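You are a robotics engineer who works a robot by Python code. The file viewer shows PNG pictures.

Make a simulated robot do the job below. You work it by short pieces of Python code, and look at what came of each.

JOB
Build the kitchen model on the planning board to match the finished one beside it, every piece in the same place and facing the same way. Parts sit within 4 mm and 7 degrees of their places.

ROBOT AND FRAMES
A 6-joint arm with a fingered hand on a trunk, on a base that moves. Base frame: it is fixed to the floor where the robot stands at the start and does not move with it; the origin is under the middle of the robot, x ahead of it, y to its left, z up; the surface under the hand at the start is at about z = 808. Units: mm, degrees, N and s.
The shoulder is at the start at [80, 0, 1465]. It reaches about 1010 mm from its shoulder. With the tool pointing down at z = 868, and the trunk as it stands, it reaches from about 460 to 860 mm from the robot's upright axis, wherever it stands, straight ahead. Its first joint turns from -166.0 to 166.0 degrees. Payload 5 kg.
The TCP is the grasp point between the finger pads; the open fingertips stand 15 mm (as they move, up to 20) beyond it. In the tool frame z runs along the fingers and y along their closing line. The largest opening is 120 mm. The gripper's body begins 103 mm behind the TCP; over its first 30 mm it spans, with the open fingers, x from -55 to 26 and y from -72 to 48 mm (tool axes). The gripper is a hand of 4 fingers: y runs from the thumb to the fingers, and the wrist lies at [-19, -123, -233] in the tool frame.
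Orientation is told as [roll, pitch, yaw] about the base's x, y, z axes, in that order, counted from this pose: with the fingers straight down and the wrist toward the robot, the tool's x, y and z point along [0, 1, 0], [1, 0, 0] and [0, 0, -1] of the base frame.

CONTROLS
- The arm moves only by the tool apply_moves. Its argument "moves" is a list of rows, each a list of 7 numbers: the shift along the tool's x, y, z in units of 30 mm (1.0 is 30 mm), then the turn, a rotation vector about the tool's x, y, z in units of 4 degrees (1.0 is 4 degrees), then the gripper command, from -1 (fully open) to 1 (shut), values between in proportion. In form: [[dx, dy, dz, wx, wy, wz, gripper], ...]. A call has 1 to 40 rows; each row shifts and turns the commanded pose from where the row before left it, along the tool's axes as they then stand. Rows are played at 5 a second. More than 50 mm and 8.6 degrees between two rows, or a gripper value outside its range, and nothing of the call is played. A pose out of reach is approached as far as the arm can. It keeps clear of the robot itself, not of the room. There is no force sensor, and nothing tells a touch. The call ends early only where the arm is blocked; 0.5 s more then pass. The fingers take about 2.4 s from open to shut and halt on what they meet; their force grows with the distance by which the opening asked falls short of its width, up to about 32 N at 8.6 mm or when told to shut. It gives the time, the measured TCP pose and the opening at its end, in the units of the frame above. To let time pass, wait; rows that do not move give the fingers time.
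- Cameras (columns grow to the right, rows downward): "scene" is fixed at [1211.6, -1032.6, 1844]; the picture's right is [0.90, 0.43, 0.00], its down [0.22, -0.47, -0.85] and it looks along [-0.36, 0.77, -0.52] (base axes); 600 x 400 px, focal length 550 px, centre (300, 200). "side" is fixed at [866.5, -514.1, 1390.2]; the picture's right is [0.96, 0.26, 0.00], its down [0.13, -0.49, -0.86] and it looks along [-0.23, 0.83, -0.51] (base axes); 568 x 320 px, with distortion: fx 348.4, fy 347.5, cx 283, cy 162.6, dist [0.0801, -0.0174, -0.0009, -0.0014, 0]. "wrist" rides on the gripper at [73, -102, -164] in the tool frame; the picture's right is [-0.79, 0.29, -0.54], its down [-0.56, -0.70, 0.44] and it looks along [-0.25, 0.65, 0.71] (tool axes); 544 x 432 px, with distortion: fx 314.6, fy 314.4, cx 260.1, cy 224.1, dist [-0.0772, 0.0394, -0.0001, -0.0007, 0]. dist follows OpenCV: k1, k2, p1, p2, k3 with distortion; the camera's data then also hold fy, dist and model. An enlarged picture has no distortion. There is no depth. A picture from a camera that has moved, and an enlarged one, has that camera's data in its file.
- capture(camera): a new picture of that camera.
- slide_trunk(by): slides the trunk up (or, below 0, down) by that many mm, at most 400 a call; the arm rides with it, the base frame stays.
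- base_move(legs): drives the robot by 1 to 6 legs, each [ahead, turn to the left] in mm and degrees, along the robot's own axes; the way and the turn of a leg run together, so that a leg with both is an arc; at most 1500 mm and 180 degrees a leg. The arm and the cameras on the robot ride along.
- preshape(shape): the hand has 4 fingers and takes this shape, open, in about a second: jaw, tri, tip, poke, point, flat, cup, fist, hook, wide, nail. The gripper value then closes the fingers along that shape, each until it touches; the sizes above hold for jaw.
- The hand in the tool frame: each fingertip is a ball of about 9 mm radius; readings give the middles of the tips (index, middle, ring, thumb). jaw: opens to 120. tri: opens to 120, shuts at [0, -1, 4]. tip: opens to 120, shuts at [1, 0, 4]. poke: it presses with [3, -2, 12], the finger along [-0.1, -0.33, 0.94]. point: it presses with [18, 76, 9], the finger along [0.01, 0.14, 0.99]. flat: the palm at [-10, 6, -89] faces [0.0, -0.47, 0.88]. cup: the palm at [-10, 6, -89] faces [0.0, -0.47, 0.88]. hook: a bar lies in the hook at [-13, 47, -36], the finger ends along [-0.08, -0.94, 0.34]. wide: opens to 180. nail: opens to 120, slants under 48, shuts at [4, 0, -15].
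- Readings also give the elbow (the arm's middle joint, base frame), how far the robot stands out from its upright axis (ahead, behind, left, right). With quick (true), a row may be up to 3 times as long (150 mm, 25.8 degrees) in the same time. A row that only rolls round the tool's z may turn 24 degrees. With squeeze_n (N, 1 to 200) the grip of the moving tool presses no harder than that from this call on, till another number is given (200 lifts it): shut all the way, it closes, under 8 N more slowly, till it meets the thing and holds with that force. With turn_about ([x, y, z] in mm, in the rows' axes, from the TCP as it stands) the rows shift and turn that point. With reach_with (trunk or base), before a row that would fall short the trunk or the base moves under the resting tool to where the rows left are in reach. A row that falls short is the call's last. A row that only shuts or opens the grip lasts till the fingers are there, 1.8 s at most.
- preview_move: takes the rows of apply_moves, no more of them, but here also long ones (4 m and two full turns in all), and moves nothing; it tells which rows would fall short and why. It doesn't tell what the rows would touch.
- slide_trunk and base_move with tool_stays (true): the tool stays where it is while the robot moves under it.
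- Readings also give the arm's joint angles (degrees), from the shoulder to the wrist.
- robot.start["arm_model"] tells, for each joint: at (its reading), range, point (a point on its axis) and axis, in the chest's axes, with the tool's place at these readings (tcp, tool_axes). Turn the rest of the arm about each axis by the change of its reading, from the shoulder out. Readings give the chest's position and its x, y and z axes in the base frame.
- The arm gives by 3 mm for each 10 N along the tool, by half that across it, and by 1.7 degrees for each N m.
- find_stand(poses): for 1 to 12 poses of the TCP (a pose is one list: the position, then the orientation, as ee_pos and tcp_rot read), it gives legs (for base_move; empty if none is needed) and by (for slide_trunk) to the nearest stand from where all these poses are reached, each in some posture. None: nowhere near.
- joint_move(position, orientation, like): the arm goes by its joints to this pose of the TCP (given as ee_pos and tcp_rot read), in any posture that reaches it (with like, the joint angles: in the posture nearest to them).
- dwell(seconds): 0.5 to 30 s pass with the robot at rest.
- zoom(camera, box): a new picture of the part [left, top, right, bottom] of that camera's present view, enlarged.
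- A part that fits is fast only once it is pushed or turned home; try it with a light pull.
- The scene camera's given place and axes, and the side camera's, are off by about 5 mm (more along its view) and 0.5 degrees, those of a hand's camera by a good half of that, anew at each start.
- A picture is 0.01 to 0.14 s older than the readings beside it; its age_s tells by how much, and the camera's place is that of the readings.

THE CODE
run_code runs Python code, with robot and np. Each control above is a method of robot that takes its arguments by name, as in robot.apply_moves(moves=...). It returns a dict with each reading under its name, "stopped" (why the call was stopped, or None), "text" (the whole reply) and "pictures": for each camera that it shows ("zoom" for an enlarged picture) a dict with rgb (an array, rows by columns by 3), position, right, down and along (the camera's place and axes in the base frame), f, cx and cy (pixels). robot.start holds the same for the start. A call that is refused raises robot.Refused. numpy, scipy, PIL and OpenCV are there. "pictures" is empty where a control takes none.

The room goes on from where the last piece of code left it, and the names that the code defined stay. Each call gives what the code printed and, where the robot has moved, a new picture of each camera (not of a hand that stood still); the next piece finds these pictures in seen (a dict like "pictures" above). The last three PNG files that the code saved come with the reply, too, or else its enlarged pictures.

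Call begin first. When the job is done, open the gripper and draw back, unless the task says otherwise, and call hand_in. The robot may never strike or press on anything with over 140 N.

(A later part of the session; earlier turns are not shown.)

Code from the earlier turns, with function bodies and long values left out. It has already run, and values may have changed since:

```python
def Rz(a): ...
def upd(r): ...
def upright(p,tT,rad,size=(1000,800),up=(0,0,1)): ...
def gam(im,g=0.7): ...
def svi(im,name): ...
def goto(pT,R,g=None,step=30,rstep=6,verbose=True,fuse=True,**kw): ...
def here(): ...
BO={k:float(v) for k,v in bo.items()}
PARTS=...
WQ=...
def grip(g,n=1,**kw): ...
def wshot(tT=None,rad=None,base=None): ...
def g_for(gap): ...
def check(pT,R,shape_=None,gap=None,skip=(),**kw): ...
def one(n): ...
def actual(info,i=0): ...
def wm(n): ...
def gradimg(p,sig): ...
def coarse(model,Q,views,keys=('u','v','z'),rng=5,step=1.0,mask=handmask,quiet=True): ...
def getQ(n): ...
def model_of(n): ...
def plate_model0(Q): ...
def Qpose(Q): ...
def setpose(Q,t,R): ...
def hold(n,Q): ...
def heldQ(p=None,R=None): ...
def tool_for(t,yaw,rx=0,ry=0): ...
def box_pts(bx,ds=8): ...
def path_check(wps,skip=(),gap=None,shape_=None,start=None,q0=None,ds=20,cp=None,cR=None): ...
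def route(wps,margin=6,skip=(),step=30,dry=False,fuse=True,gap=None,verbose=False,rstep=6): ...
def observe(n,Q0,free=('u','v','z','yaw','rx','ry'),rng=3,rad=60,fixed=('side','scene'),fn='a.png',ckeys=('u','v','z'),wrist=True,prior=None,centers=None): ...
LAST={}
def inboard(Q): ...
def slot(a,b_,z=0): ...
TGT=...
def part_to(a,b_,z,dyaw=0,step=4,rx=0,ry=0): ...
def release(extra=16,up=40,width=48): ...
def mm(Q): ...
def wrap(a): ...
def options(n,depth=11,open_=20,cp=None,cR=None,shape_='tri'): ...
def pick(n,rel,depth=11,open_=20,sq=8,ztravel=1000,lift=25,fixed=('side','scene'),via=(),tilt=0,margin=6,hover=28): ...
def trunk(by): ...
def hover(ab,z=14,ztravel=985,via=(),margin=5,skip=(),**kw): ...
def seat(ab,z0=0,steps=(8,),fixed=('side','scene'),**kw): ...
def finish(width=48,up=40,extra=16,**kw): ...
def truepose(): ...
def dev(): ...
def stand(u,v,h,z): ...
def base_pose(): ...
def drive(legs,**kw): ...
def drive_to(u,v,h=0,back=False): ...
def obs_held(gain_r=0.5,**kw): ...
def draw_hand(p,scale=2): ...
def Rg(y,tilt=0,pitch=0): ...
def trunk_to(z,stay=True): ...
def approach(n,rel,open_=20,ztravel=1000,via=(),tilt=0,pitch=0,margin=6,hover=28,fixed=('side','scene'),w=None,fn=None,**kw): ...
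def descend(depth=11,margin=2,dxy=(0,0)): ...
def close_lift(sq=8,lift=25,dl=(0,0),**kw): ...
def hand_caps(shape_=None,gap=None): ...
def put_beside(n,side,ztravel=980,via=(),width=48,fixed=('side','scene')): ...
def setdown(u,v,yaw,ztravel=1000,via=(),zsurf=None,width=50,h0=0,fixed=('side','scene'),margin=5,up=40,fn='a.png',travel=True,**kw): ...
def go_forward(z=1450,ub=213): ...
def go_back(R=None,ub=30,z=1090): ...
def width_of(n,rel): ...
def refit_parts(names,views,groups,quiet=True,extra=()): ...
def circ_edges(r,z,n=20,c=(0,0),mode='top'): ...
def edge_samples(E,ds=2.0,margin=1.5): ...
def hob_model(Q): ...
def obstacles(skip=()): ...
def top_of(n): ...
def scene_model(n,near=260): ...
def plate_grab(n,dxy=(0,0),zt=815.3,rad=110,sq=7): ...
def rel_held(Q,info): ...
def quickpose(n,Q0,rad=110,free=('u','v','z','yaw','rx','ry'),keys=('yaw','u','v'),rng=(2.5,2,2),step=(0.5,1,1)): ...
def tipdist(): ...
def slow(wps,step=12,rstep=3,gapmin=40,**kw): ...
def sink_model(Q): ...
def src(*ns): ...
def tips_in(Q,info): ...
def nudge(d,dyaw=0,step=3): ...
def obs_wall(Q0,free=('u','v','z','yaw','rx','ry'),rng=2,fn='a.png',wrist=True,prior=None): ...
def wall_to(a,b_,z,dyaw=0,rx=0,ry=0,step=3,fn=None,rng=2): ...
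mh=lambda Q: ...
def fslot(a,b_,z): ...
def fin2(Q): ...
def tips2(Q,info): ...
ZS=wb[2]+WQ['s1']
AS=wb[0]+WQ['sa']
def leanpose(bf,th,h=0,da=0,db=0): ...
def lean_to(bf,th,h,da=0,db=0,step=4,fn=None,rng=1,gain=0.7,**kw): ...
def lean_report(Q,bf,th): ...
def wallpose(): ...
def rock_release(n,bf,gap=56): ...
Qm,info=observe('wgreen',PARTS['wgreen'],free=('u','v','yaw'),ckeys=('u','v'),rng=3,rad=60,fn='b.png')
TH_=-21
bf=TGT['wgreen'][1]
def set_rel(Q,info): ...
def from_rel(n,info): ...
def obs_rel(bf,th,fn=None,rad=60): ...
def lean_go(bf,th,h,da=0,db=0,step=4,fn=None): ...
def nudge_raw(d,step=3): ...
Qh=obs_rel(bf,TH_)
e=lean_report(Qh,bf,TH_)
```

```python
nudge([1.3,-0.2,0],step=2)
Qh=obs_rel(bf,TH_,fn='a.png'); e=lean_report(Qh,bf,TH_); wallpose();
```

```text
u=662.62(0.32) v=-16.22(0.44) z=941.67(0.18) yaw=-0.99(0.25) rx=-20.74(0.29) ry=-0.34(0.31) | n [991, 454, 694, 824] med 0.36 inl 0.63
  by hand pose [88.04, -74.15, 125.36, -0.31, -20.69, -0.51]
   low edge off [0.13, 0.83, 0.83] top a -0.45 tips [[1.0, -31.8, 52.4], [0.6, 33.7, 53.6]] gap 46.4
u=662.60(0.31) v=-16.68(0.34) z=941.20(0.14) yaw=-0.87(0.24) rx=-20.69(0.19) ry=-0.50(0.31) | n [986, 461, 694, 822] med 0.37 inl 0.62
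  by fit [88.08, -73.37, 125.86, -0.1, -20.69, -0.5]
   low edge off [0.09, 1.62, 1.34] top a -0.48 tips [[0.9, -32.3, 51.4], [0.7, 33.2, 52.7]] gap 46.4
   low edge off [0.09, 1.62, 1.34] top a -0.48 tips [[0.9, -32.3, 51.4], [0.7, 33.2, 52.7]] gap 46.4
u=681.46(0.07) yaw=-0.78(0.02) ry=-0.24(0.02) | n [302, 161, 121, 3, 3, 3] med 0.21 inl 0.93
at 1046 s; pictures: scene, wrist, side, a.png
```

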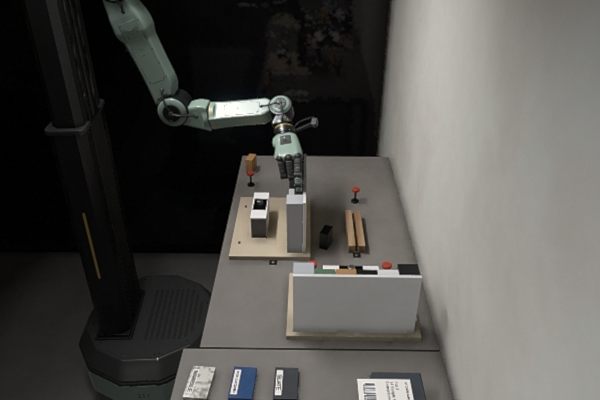

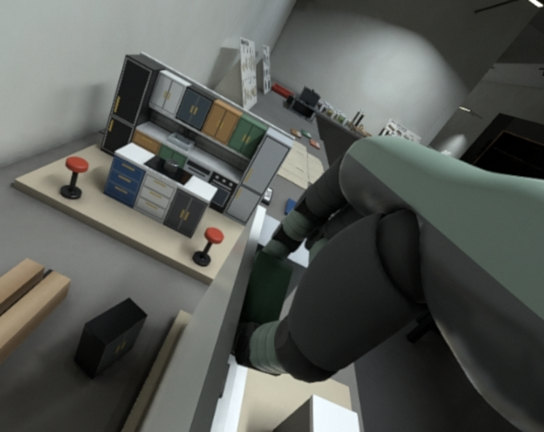

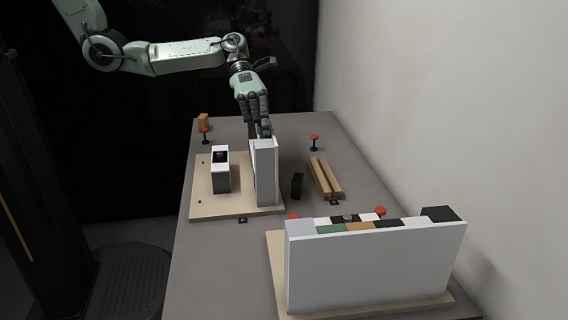

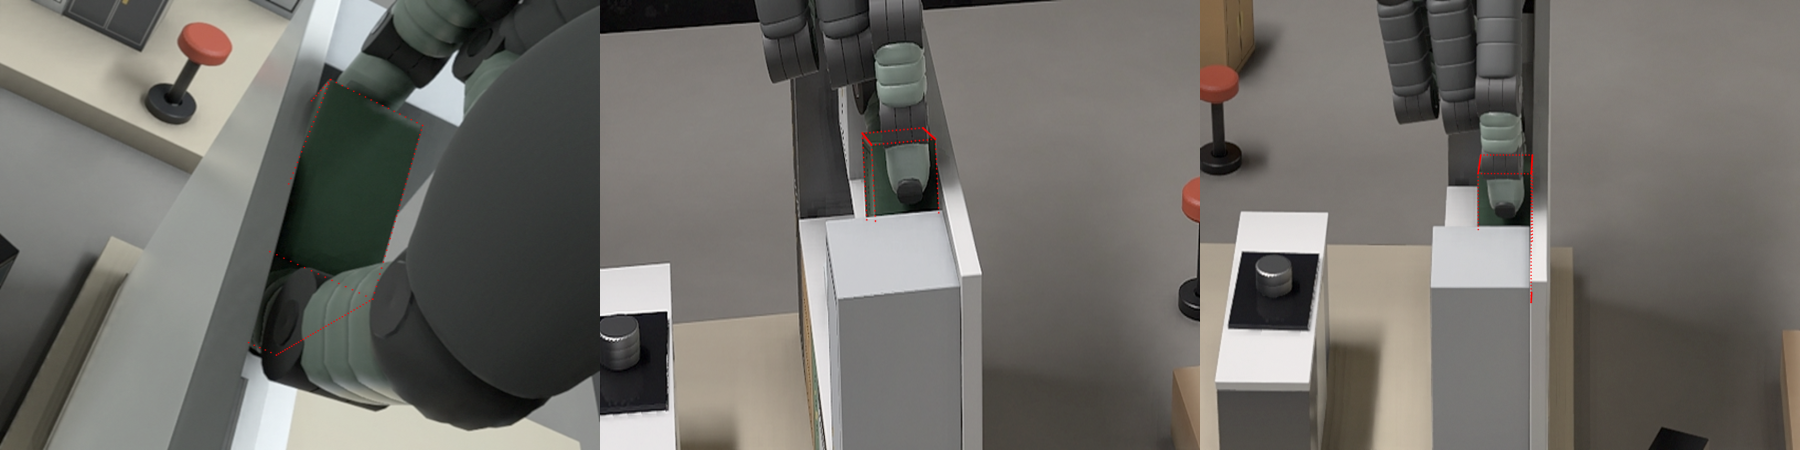

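```python
nudge([-0.1,-0.7,-0.7],step=2)
Qh=obs_rel(bf,TH_); e=lean_report(Qh,bf,TH_)
if -1.5<e[1]<1.2 and -1.7<e[0]<0.7 and e[2]<2:
    Qn=rock_release('wgreen',bf,gap=55); wallpose()
```

```text
u=662.77(0.35) v=-17.16(0.37) z=939.54(0.28) yaw=-0.94(0.28) rx=-20.74(0.26) ry=-0.52(0.35) | n [877, 281, 688, 820] med 0.38 inl 0.61
  by hand pose [88.56, -75.25, 124.74, -0.56, -20.72, -0.57]
   low edge off [0.76, -0.28, 0.2] top a 0.1 tips [[1.0, -31.8, 52.4], [0.6, 33.7, 53.6]] gap 46.4
u=662.68(0.33) v=-18.48(0.47) z=940.28(0.24) yaw=-1.24(0.27) rx=-20.72(0.20) ry=-0.45(0.33) | n [891, 291, 690, 830] med 0.38 inl 0.60
  by fit [88.19, -75.17, 124.94, -0.47, -20.72, -0.45]
   low edge off [0.33, -0.19, 0.4] top a -0.19 tips [[1.2, -31.8, 52.1], [0.9, 33.8, 53.4]] gap 46.4
   low edge off [0.33, -0.19, 0.4] top a -0.19 tips [[1.2, -31.8, 52.1], [0.9, 33.8, 53.4]] gap 46.4
at [ 655.5    2.2 1043.1] err [-0.   0.3  1. ] rot [-0.01, -0.18, 0.03] gap 56.2 q [  6.7  11.9   0.   93.5 -56.8 -88.   82.1]
u=661.86(0.11) v=-20.50(0.22) z=932.80(0.09) yaw=-1.00(0.16) rx=1.64(0.64) ry=-0.46(0.12) | n [1034, 579, 922, 952] med 0.29 inl 0.70
[87.39, -77.2, 117.46, -0.23, 1.64, -0.46] target 88.12 -76.6 115.69
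u=681.52(0.07) yaw=-0.80(0.02) ry=-0.23(0.02) | n [345, 161, 236, 3, 3, 3] med 0.22 inl 0.89
at 1052 s; pictures: scene, wrist, side, b.png, a.png
```

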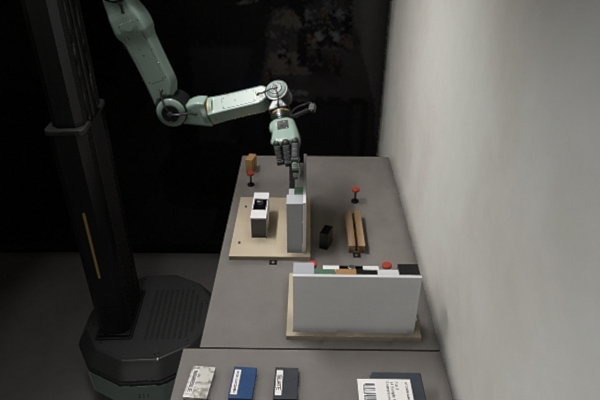

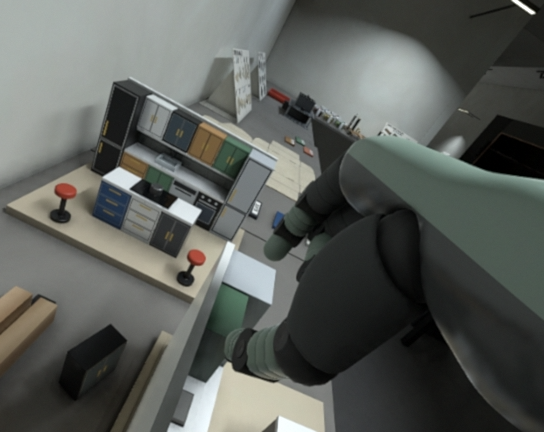

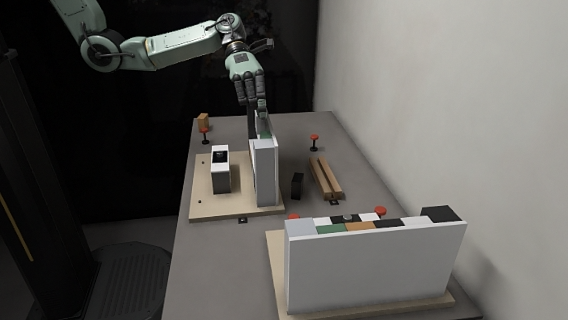

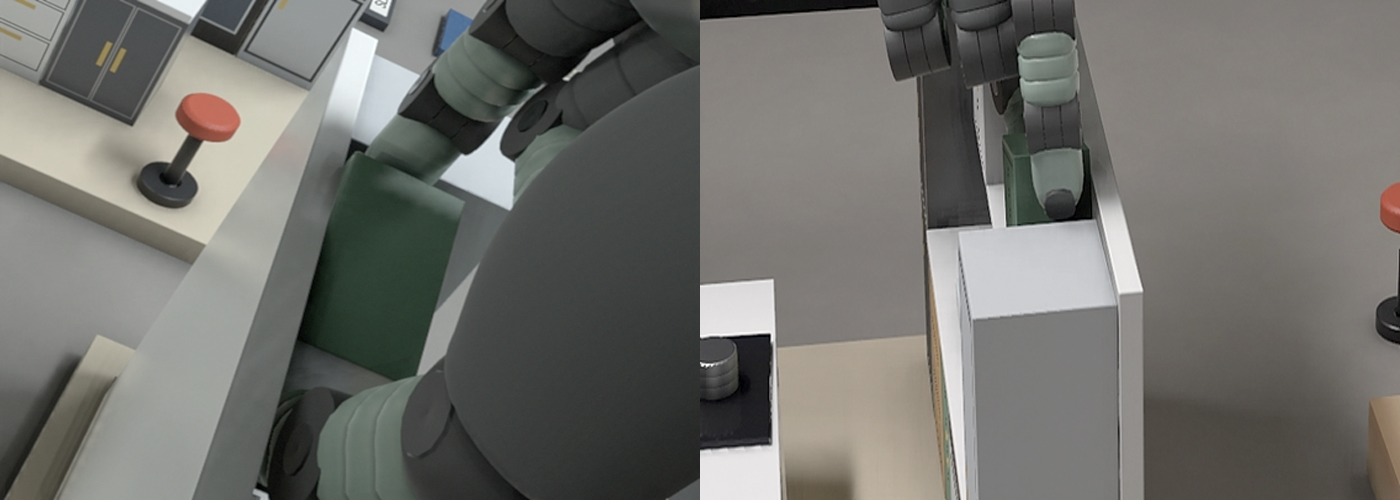

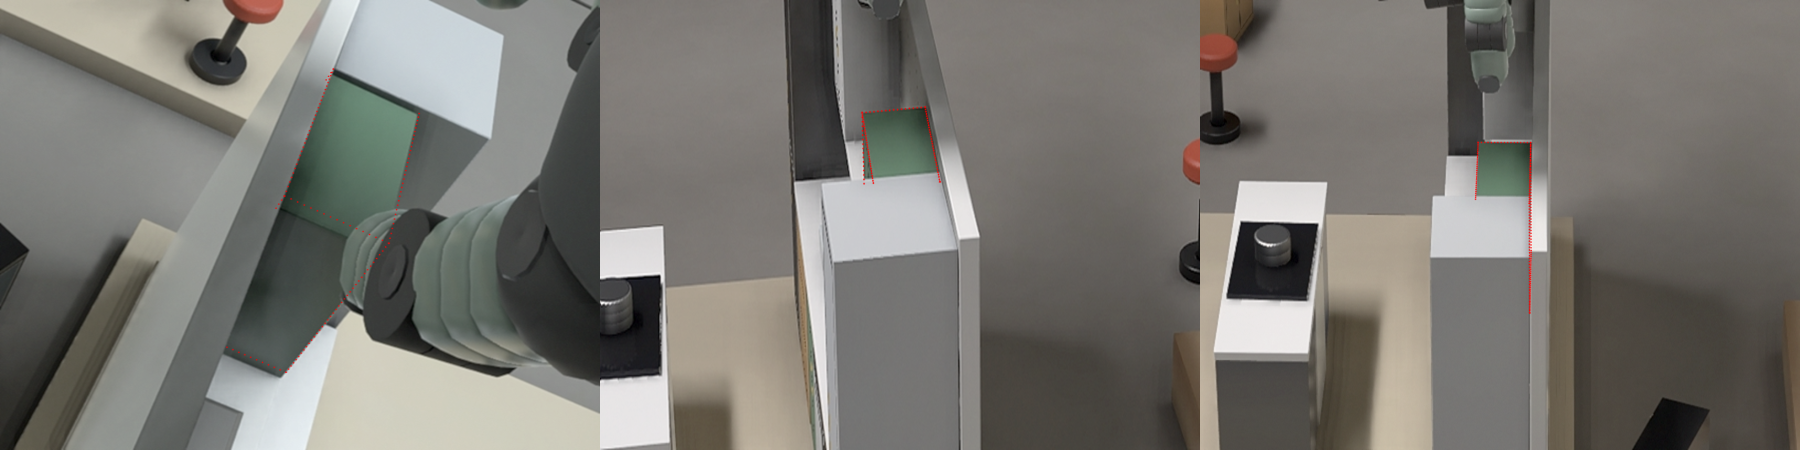

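```python
t=slot(AS-0.6,bf,ZS+0.6); PARTS['wgreen'].update(u=t[0],v=t[1],z=t[2],yaw=BO['yaw'],rx=0,ry=0)
route([([560,0,1040],Rg(-60,5,-10)),([540,-30,1010],Rg(0,0,-10))]); upd(robot.dwell(seconds=0.5))
b=wshot(); tt=slot(75,0,140); z=wshot(tt,110,b)
svi(gam(upright(z,tt,85,(1400,900))['rgb']),'b.png')
Q,info=observe('wgreen',PARTS['wgreen'],rng=2,rad=60); print(inboard(Q))
```

```text
at [ 539.8  -29.3 1010. ] err [-0.2  0.7  0. ] rot [-0.1, -0.0, 0.28] gap 56.2 q [ 52.4  -0.6   0.  110.5  34.9 -77.7 -47.6]
u=661.18(0.09) v=-19.40(0.09) z=932.01(0.06) yaw=-0.59(0.15) rx=0.25(0.09) ry=0.27(0.08) | n [2925, 653, 929, 963] med 0.32 inl 0.64
[86.69, -76.11, 116.66, 0.18, 0.25, 0.27]
at 1057 s; pictures: scene, wrist, side, b.png, a.png
```

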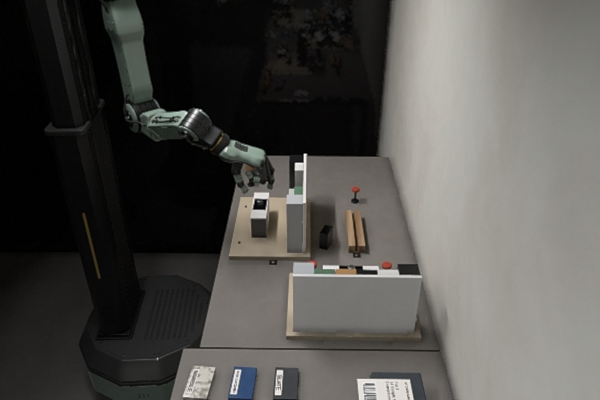

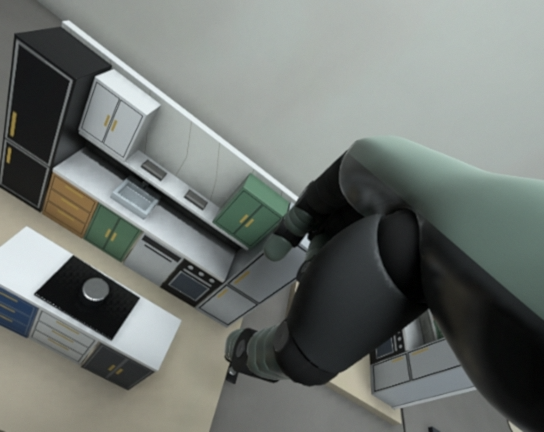

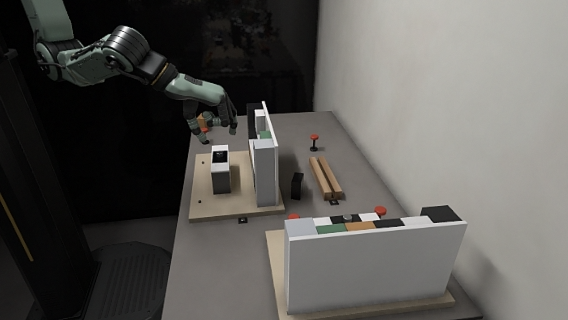

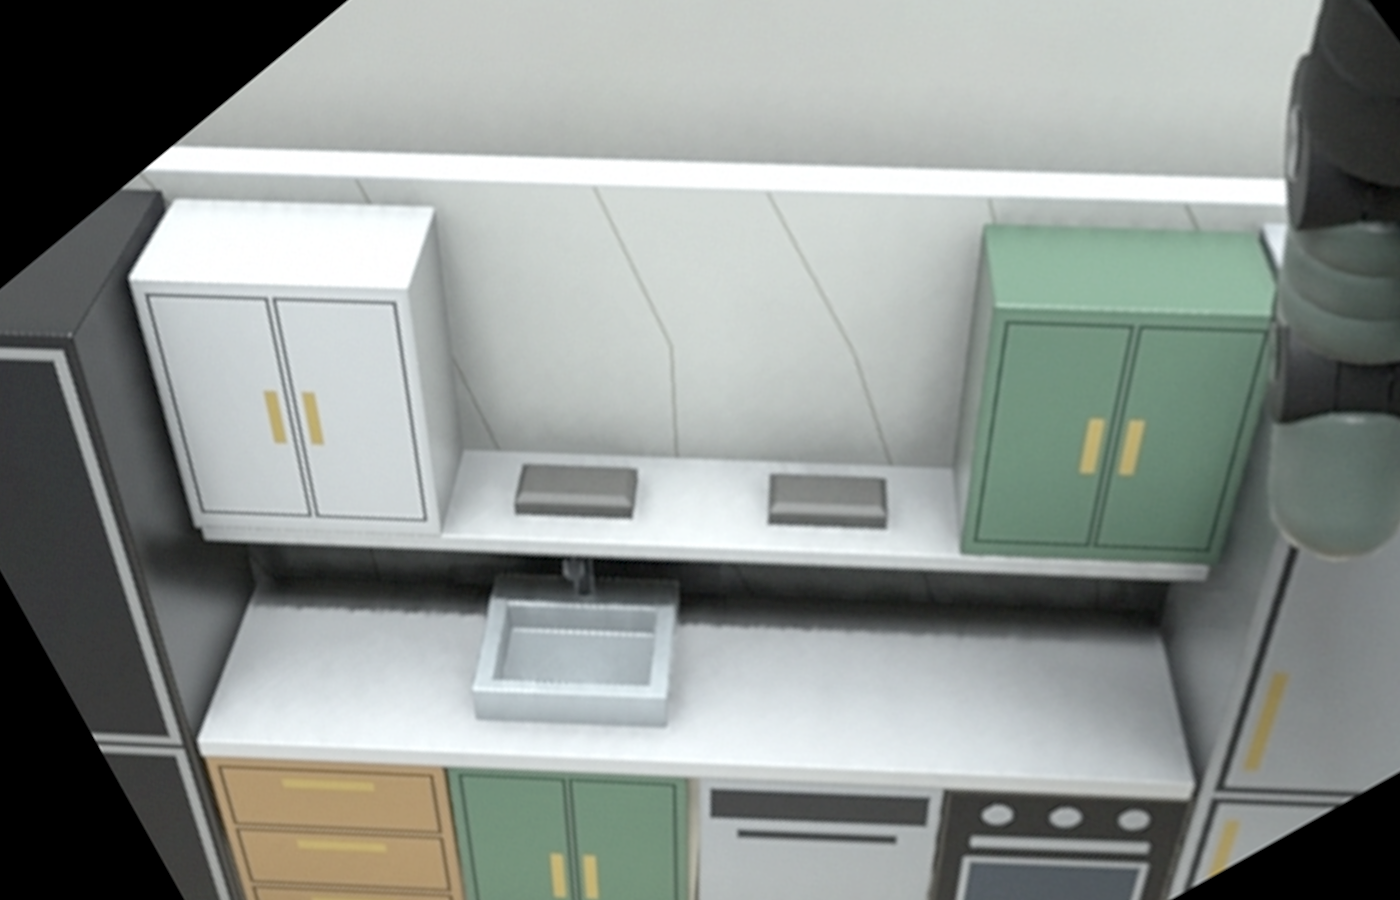

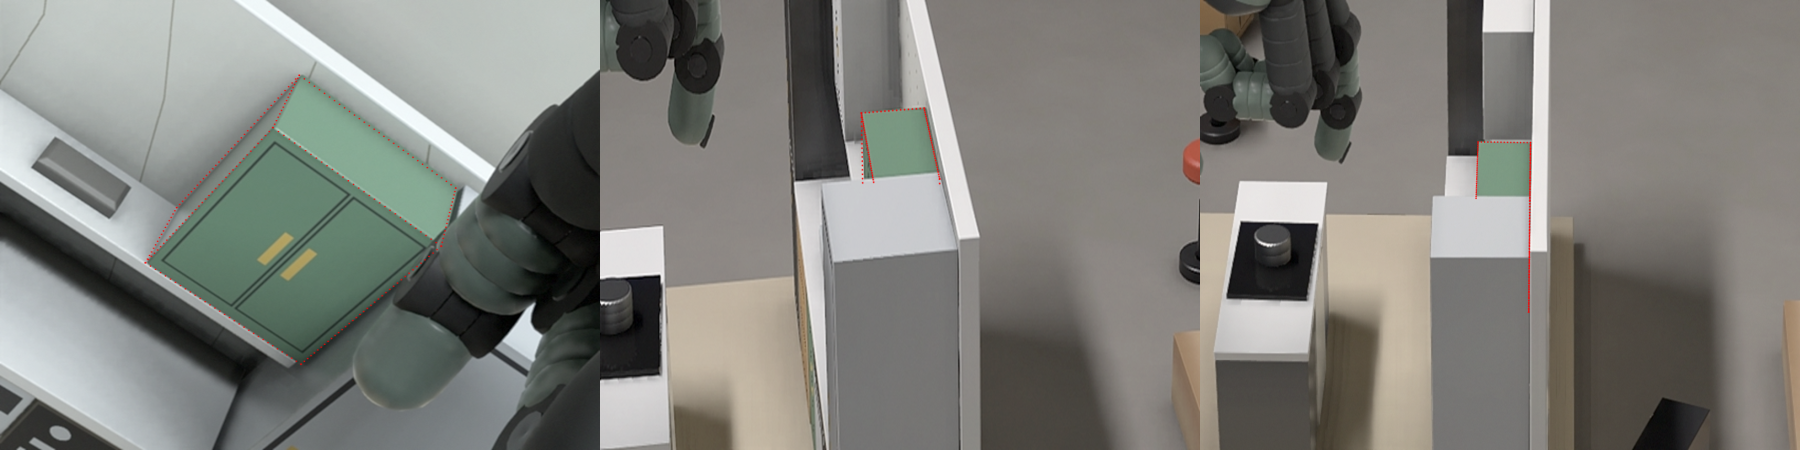

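```python
PARTS['wgreen'].update(Q); PARTS['wgreen']['v']-=0.4
grip(g_for(66))
route([([560,-30,1060],Rg(-30,0)),([785,-33,1060],Rg(-45,0)),([790,-33,990],Rg(-90,-5))]); trunk_to(1460)
route([([775,-33,930],Rg(-111,-5))]); trunk_to(1385)
approach('wblack',-90,open_=16,ztravel=915,tilt=-5,pitch=0,margin=6,hover=28,rad=60,fn='a.png')
```

```text
at [791.7 -34.4 990.4] err [ 1.7 -1.4  0.4] rot [-0.2, -0.2, 0.2] gap 64.9 q [ 15.   49.6   0.   31.4 -38.  -79.2  82.7]
chest [-40.1, 230.4, 1462.5] tcp [791.7 -34.5 990.1] [15.1, 46.7, 0.0, 52.0, -37.3, -93.1, 71.9]
route {'e': 4.2, 'dq': np.float64(19.8), 'clear': [(39.9, 'hand', 'wall0', 0), (49.1, 'hand', 'tgrey', 0), (49.1, 'hand', 'wgreen', 0), (58.4, 'hand', 'wblack', 0)], 'q': array([ 15.1,  61.2,   0. ,  11.9, -35.9, -85. , 104. ]), 'q6': (np.float64(-92.8), np.float64(-85.0)), 'elb': np.float64(11.9)}
Traceback (most recent call last):
  File "code171", line 5, in <module>
    route([([775,-33,930],Rg(-111,-5))]); trunk_to(1385)
    ~~~~~^^^^^^^^^^^^^^^^^^^^^^^^^^^^^^^
  File "code32", line 50, in route
    if not ok: raise RuntimeError('route refused')
               ^^^^^^^^^^^^^^^^^^^^^^^^^^^^^^^^^^^
RuntimeError: route refused
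at 1067 s; pictures: scene, wrist, side
```

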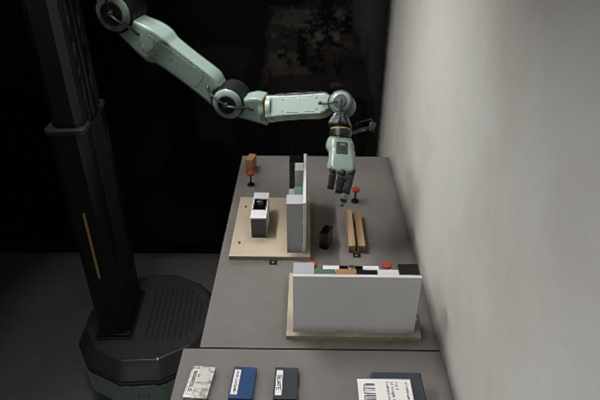

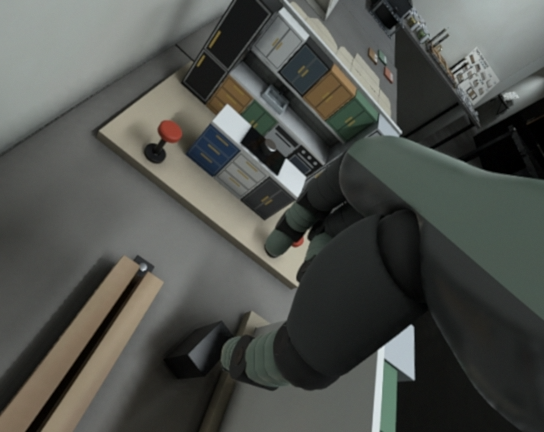

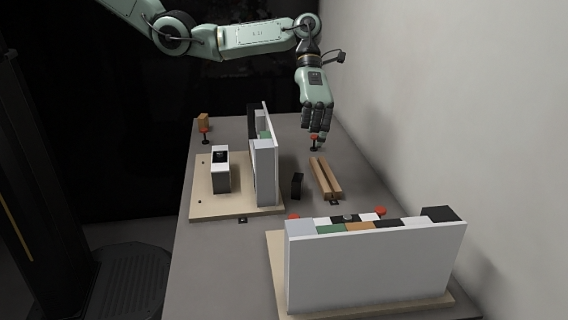

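```python
route([([780,-33,950],Rg(-98,-5))]); trunk_to(1385)
route([([765,-33,925],Rg(-111,-5))])
approach('wblack',-90,open_=16,ztravel=915,tilt=-5,pitch=0,margin=6,hover=28,rad=60,fn='a.png')
Q=PARTS['wblack']; R_=here()[1]; route([([Q['u'],Q['v'],853],R_)],dry=True,skip=('wblack',))
```

```text
at [778.1 -33.6 950.9] err [-1.9 -0.6  0.9] rot [0.28, -0.14, -0.2] gap 64.9 q [ 15.   48.7   0.   41.4 -37.  -91.6  83.7]
chest [-40.8, 231.7, 1386.7] tcp [778.2 -33.  949.2] [15.0, 48.9, 0.0, 53.8, -37.9, -101.6, 75.9]
at [765.3 -33.  926.5] err [ 0.3 -0.   1.5] rot [0.24, -0.2, -0.0] gap 64.9 q [  15.4   51.8    0.    44.   -36.8 -103.6   90.3]
at [747.4 -33.5 885.3] err [-0.4 -0.5 -1.2] rot [-0.17, 0.39, -0.26] gap 64.9 q [  15.6   48.4    0.    43.9  -36.8 -101.4   92.7]
u=747.99(0.04) v=-33.14(0.12) yaw=-22.31(0.08) | n [329, 304, 786, 680] med 0.36 inl 0.66
moved by [ 0.2 -0.1 -0.8] off [-0.1 -1.1 -0.6]
route {'e': 0.0, 'dq': np.float64(8.0), 'clear': [(12.5, 'hand', 'wall0', 0), (20.3, 'hand', 'counter', 0), (21.7, 'hand', 'tgrey', 0), (22.3, 'hand', 'oven', 0)], 'q': array([ 15.7,  49.5,   0. ,  36.1, -36. , -95.6,  96.6]), 'q6': (np.float64(-95.6), np.float64(-95.6)), 'elb': np.float64(36.1)}
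at 1074 s; pictures: scene, wrist, side, a.png
```

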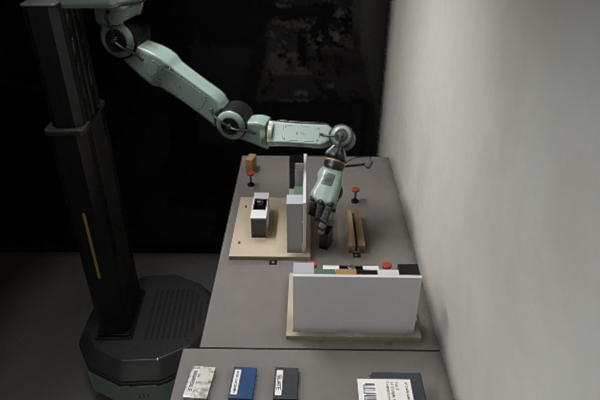

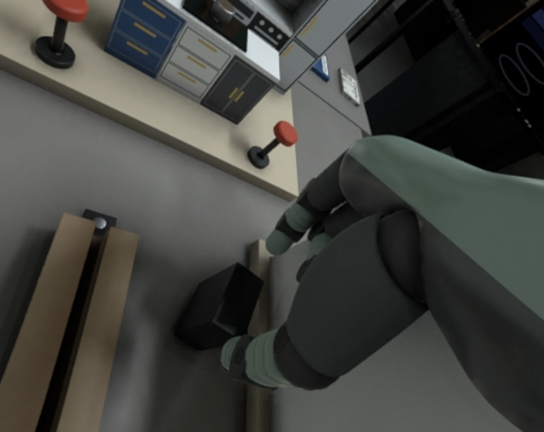

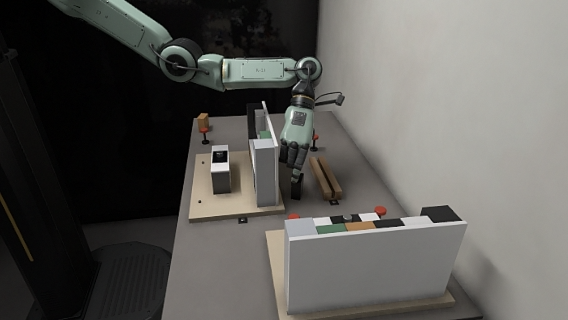

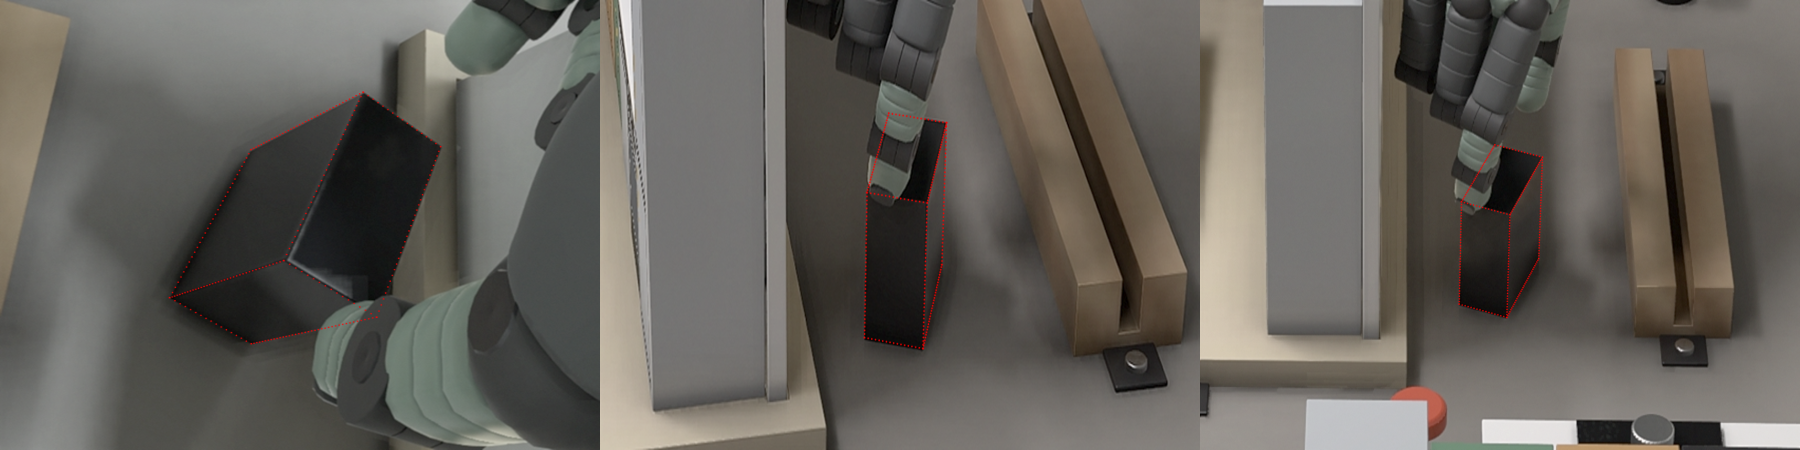

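```python
descend(depth=5,margin=5)
Qh=close_lift(sq=5,lift=15,rad=60,dl=(4,0)); print(tips2(Qh,LAST['info']))
wp=[tool_for([765,-50,870],-12),tool_for([755,-150,888],10),tool_for([640,-175,890],20),tool_for([560,-190,870],25)]
route(wp,dry=True)
```

```text
at [747.  -32.1 854.6] err [-1.   1.4  0.7] rot [0.24, 0.33, -0.09] gap 64.9 q [ 15.7  50.1   0.   35.4 -35.7 -96.2  97. ]
gap 45.8 [[-0.1, 30.8, 5.6], [-10.8, -4.4, -65.2], [-33.4, -7.7, -73.4], [0.4, -33.8, 2.7]]
u=752.81(0.07) v=-32.69(0.30) z=813.39(0.20) yaw=-22.21(0.09) rx=-0.30(0.15) ry=0.07(0.08) | n [226, 171, 762, 745] med 0.30 inl 0.71
  pred [177.86, -88.16, -0.34, -21.54, -0.0, 0.0] meas [178.5, -88.17, -1.95, -21.44, -0.3, 0.07]
[[-0.6, -31.7, 48.9], [0.2, 32.9, 52.2]]
route {'e': 0.0, 'dq': np.float64(7.3), 'clear': [(6.3, 'hand', 'wall0', 2), (9.1, 'hand', 'tgrey', 2), (23.5, 'held', 'fin3', 2), (31.2, 'hand', 'wall1', 0)], 'q': array([ 43. ,  19.5,   0. , 101.9, -18.3, -88.7,  18.2]), 'q6': (np.float64(-100.2), np.float64(-87.4)), 'elb': np.float64(42.9)}
at 1079 s; pictures: scene, wrist, side, a.png
```

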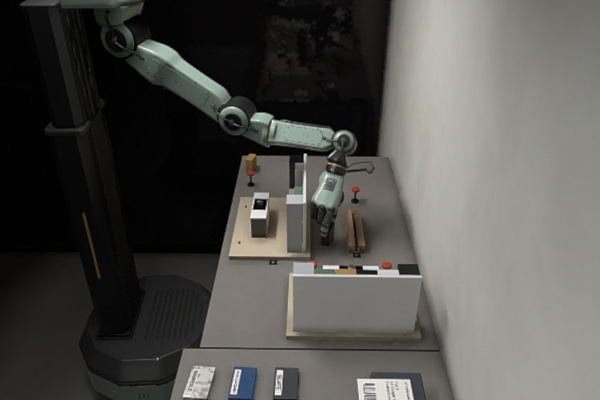

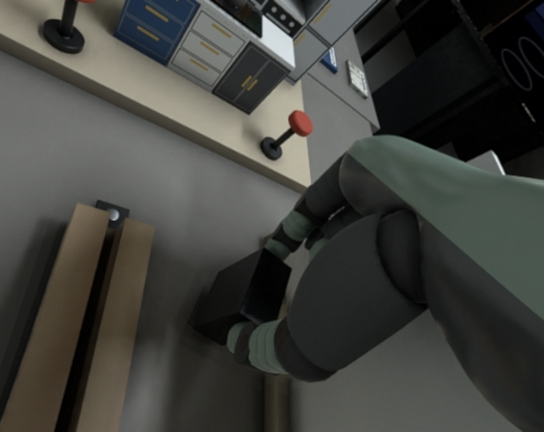

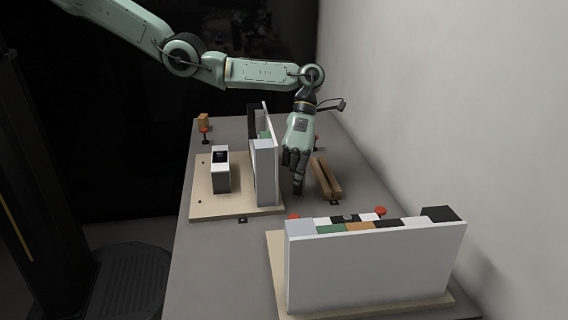

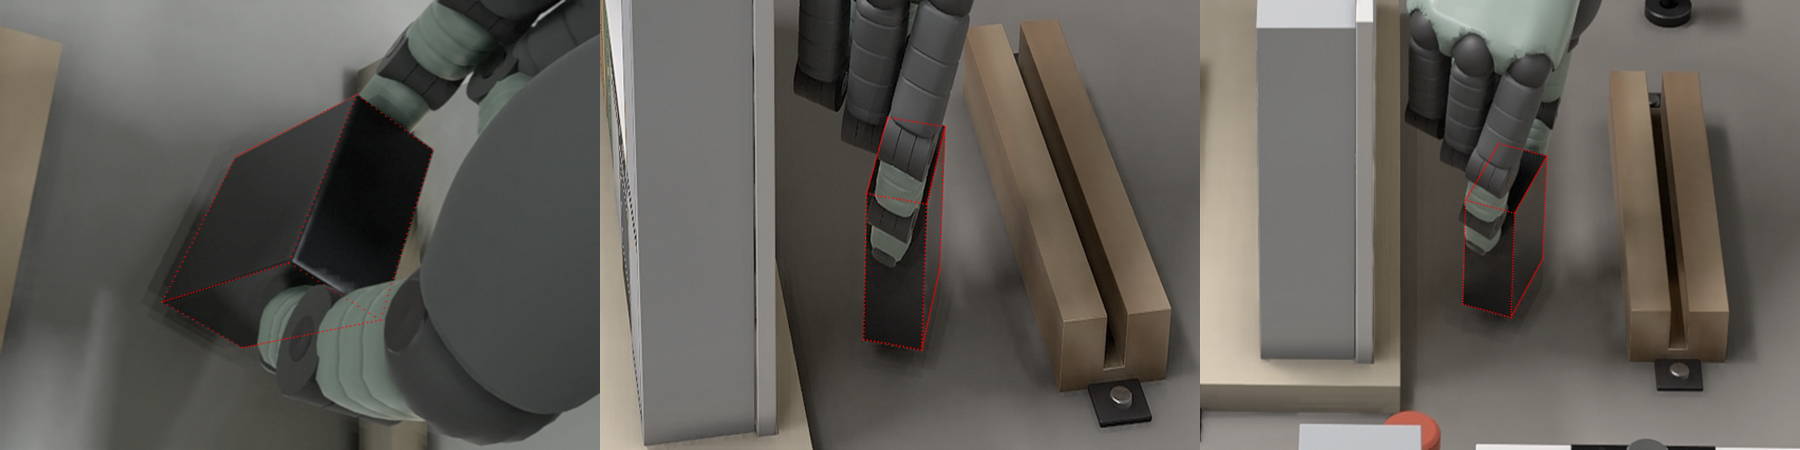

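```python
wp=[tool_for([765,-50,880],-12),tool_for([760,-185,915],10),tool_for([640,-195,915],20),tool_for([560,-190,890],25),tool_for([560,-190,812],25)]
route(wp,dry=True)
slow(wp,step=15,rstep=4,gapmin=40,margin=15); upd(robot.dwell(seconds=0.5))
setdown(560,-190,25,width=50,up=35,travel=False,rad=60,fn=None)
trunk_to(1480)
approach('wblack',-90,open_=16,ztravel=895,tilt=10,pitch=0,margin=6,hover=25,rad=60,fn=None)
descend(depth=1.5,margin=2); upd(robot.dwell(seconds=0.5))
Qm,info=observe('wblack',PARTS['wblack'],free=('u','v','yaw'),ckeys=('u','v'),rng=2,rad=60); print(tips2(Qm,info))
```

```text
route {'e': 0.0, 'dq': np.float64(7.2), 'clear': [(12.0, 'held', 'table', 4), (21.5, 'hand', 'wall0', 0), (30.5, 'hand', 'tgrey', 0), (31.2, 'hand', 'wall1', 0)], 'q': array([ 43. ,  16.7,   0. ,  95.8, -18.6, -80.2,  21.1]), 'q6': (np.float64(-101.4), np.float64(-80.2)), 'elb': np.float64(43.6)}
at [765.5 -50.4 935.3] err [ 1.3  0.8 -0.2] rot [0.16, 0.24, -0.0] gap 45.8 q [  16.8   48.4    0.    52.4  -37.7 -101.5   78.8]
at [ 759.  -186.8  970.7] err [-0.8 -0.3  0.2] rot [0.09, 0.08, -0.1] gap 45.7 q [ 29.2  48.7   0.   57.9 -31.5 -86.7  48.2]
at [ 639.5 -194.9  970.1] err [-0.5  1.5 -0.4] rot [-0.21, -0.0, -0.2] gap 45.7 q [ 36.8  31.4   0.   90.5 -24.3 -92.5  27.1]
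at [ 559.  -192.5  946.1] err [-1.1 -1.   0.6] rot [-0.2, 0.2, 0.2] gap 45.7 q [ 42.8  20.8   0.  103.8 -18.6 -91.8  17.1]
route {'e': 0.0, 'dq': np.float64(4.0), 'clear': [(12.0, 'held', 'table', 0), (34.7, 'hand', 'tgrey', 0), (49.8, 'held', 'board', 0), (50.4, 'held', 'finb', 0)], 'q': array([ 43. ,  16.7,   0. ,  95.7, -18.6, -80.2,  21.1]), 'q6': (np.float64(-87.8), np.float64(-80.2)), 'elb': np.float64(95.7)}
Traceback (most recent call last):
  File "code174", line 4, in <module>
    slow(wp,step=15,rstep=4,gapmin=40,margin=15); upd(robot.dwell(seconds=0.5))
    ~~~~^^^^^^^^^^^^^^^^^^^^^^^^^^^^^^^^^^^^^^^^
  File "code91", line 4, in slow
    route([w],step=step,rstep=rstep,**kw)
    ~~~~~^^^^^^^^^^^^^^^^^^^^^^^^^^^^^^^^
  File "code32", line 50, in route
    if not ok: raise RuntimeError('route refused')
               ^^^^^^^^^^^^^^^^^^^^^^^^^^^^^^^^^^^
RuntimeError: route refused
at 1087 s; pictures: scene, wrist, side
```

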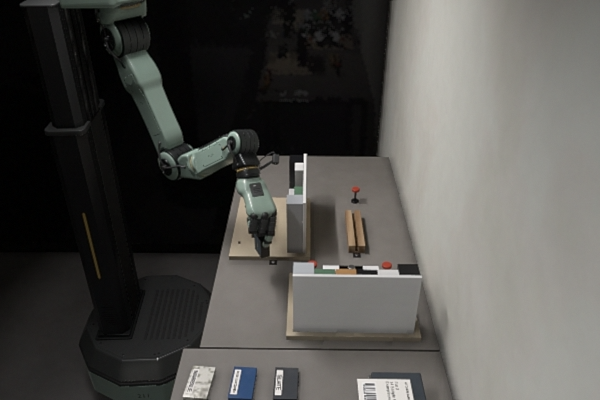

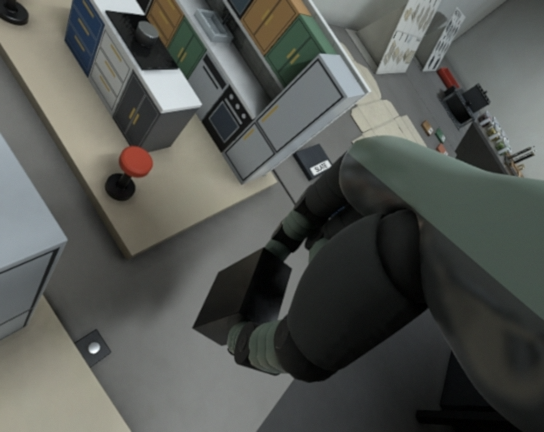

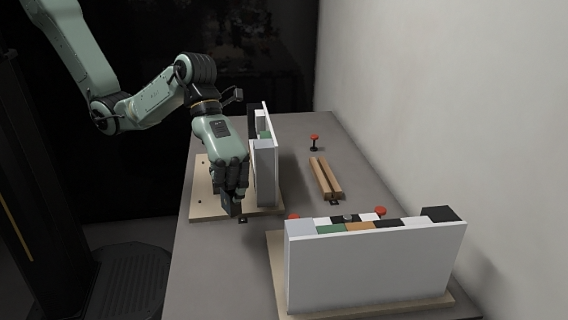

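```python
slow(wp[-1:],step=15,rstep=4,gapmin=40,margin=8); upd(robot.dwell(seconds=0.5))
setdown(560,-190,25,width=50,up=35,travel=False,rad=60,fn=None)
trunk_to(1480)
approach('wblack',-90,open_=16,ztravel=895,tilt=10,pitch=0,margin=6,hover=25,rad=60,fn=None)
descend(depth=1.5,margin=2); upd(robot.dwell(seconds=0.5))
Qm,info=observe('wblack',PARTS['wblack'],free=('u','v','yaw'),ckeys=('u','v'),rng=2,rad=60); print(tips2(Qm,info))
```

```text
at [ 561.1 -190.2  867.9] err [1.  1.3 0.4] rot [0.02, -0.03, 0.1] gap 45.7 q [ 42.7  16.7   0.   95.9 -18.6 -80.4  21.2]
u=561.07(0.04) v=-190.27(0.09) z=812.51(0.09) yaw=24.97(0.07) rx=0.15(0.11) ry=-0.11(0.07) | n [355, 183, 348, 541] med 0.26 inl 0.68
  pred [-12.06, -247.89, -3.29, 25.78, 0.0, -0.0] meas [-11.11, -248.31, -2.83, 25.74, 0.15, -0.11]
u=559.76(0.03) v=-191.68(0.07) yaw=25.05(0.06) | n [315, 200, 394, 567] med 0.32 inl 0.65
chest [-40.3, 230.3, 1473.6] tcp [ 561.2 -191.2  889.1] [42.9, 14.9, 0.0, 87.3, -19.4, -70.5, 24.6]
at [ 558.7 -190.7  882.9] err [-1.1  1.  -0.6] rot [-0.22, 0.01, 0.05] gap 66.4 q [ 49.7  11.    0.   90.2  -3.7 -63.   21.9]
u=559.79(0.03) v=-191.29(0.09) yaw=24.84(0.06) | n [285, 156, 357, 526] med 0.28 inl 0.69
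moved by [ 0.   0.4 -0.2] off [-1.  -0.  -0.1]
at [ 560.4 -192.7  855.5] err [ 0.3 -0.2 -1.6] rot [0.22, -0.01, 0.16] gap 66.4 q [ 49.8  11.4   0.   85.2  -3.5 -58.8  22.1]
u=559.82(0.04) v=-191.96(0.09) yaw=24.88(0.06) | n [314, 188, 285, 453] med 0.27 inl 0.67
[[-0.1, -42.0, 52.1], [0.3, 44.6, 53.5]]
at 1101 s; pictures: scene, wrist, side, a.png
```

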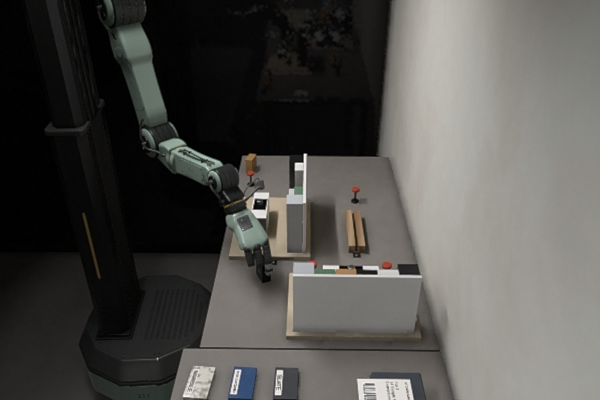

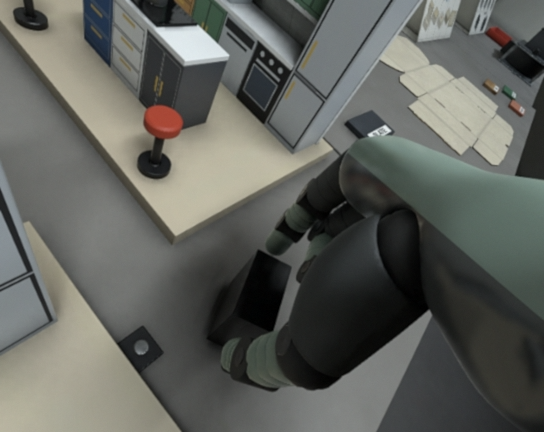

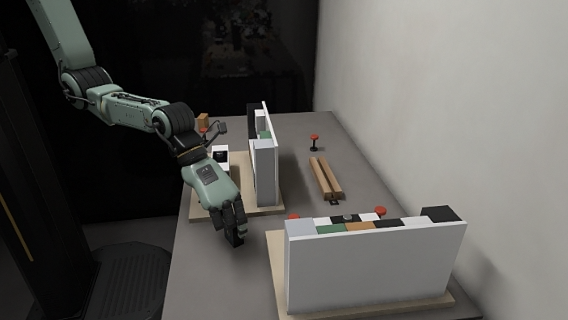

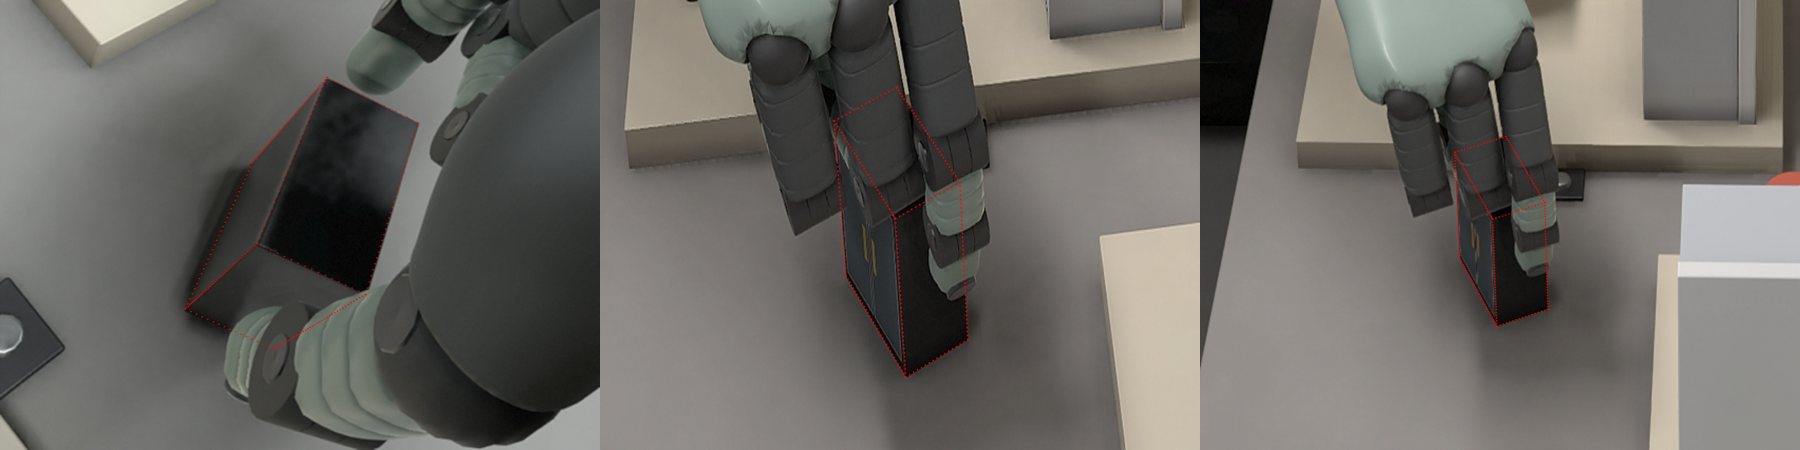

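```python
PARTS['wblack'].update(Qm)
Qh=close_lift(sq=5,lift=15,rad=60,fn=None); print(tips2(Qh,LAST['info']))
slow([tool_for([555,-185,940],20)],step=15,gapmin=40,margin=8); trunk_to(1552)
AS=88.12-0.65
TH_=18; bf=TGT['wblack'][1]
a_,b_,z_=leanpose(bf,TH_)
wp=[tool_for(slot(5,-60,ZS+25),BO['yaw'],8),tool_for(slot(25,b_-8,z_+18),BO['yaw'],TH_)]
slow(wp,step=15,rstep=4,gapmin=40,margin=6); upd(robot.dwell(seconds=0.5))
Qh=obs_held(gain_r=1,rng=4,rad=60); print(tips2(Qh,LAST['info'])); set_rel(Qh,LAST['info'])
route([tool_for(slot(*leanpose(bf,TH_,12,-7,-2)),BO['yaw'],TH_),tool_for(slot(*leanpose(bf,TH_,0,0,0)),BO['yaw'],TH_)],dry=True,skip=('wall',))
```

```text
gap 45.5 [[-0.3, 30.1, 5.2], [-11.3, -3.1, -66.8], [-32.6, -7.1, -75.5], [0.0, -33.6, 3.4]]
u=559.90(0.05) v=-189.54(0.10) z=815.22(0.12) yaw=25.12(0.06) rx=0.70(0.19) ry=-0.35(0.08) | n [304, 164, 339, 501] med 0.22 inl 0.73
  pred [-12.66, -249.34, -0.34, 25.65, -0.0, 0.0] meas [-12.29, -247.6, -0.12, 25.89, 0.7, -0.35]
[[-0.4, -31.3, 51.0], [-0.3, 32.4, 52.2]]
at [ 555.8 -186.7  997.8] err [0.8 0.5 0.9] rot [0.11, -0.01, 0.08] gap 45.5 q [ 48.   13.9   0.  105.8  -8.  -81.8  26.6]
chest [-41.3, 231.4, 1552.6] tcp [ 554.3 -187.2  997.1] [48.0, 10.6, 0.0, 96.4, -8.5, -69.3, 28.4]
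at [ 579.5  -13.3 1010.8] err [ 0.6 -1.2 -1.3] rot [-0.3, -0.28, -0.08] gap 43.7 q [ 24.1   6.1   0.  107.3 -25.1 -93.7  67.6]
at [ 600.4   52.6 1008.7] err [ 0.6 -1.9 -1.5] rot [-0.09, 0.25, 0.14] gap 43.8 q [  20.1    8.4    0.   106.3  -17.2 -101.    72.7]
u=599.72(0.05) v=71.47(0.10) z=955.65(0.10) yaw=-0.66(0.06) rx=18.00(0.19) ry=0.69(0.06) | n [1471, 474, 1046, 670] med 0.32 inl 0.63
  pred [25.13, 15.85, 140.9, 0.05, 17.97, 0.08] meas [24.02, 13.92, 140.31, 0.11, 18.0, 0.69]
[[-0.1, -31.2, 51.5], [-1.7, 33.0, 52.5]]
route {'e': 0.0, 'dq': np.float64(4.9), 'clear': [(2.6, 'held', 'wwhite', 1), (4.7, 'hand', 'wgreen', 1), (5.9, 'hand', 'wwhite', 1), (17.6, 'held', 'sink_1', 1)], 'q': array([ 16.9,  15.1,   0. ,  94.1, -17.6, -95.9,  77.7]), 'q6': (np.float64(-99.5), np.float64(-95.9)), 'elb': np.float64(94.1)}
at 1114 s; pictures: scene, wrist, side, a.png
```

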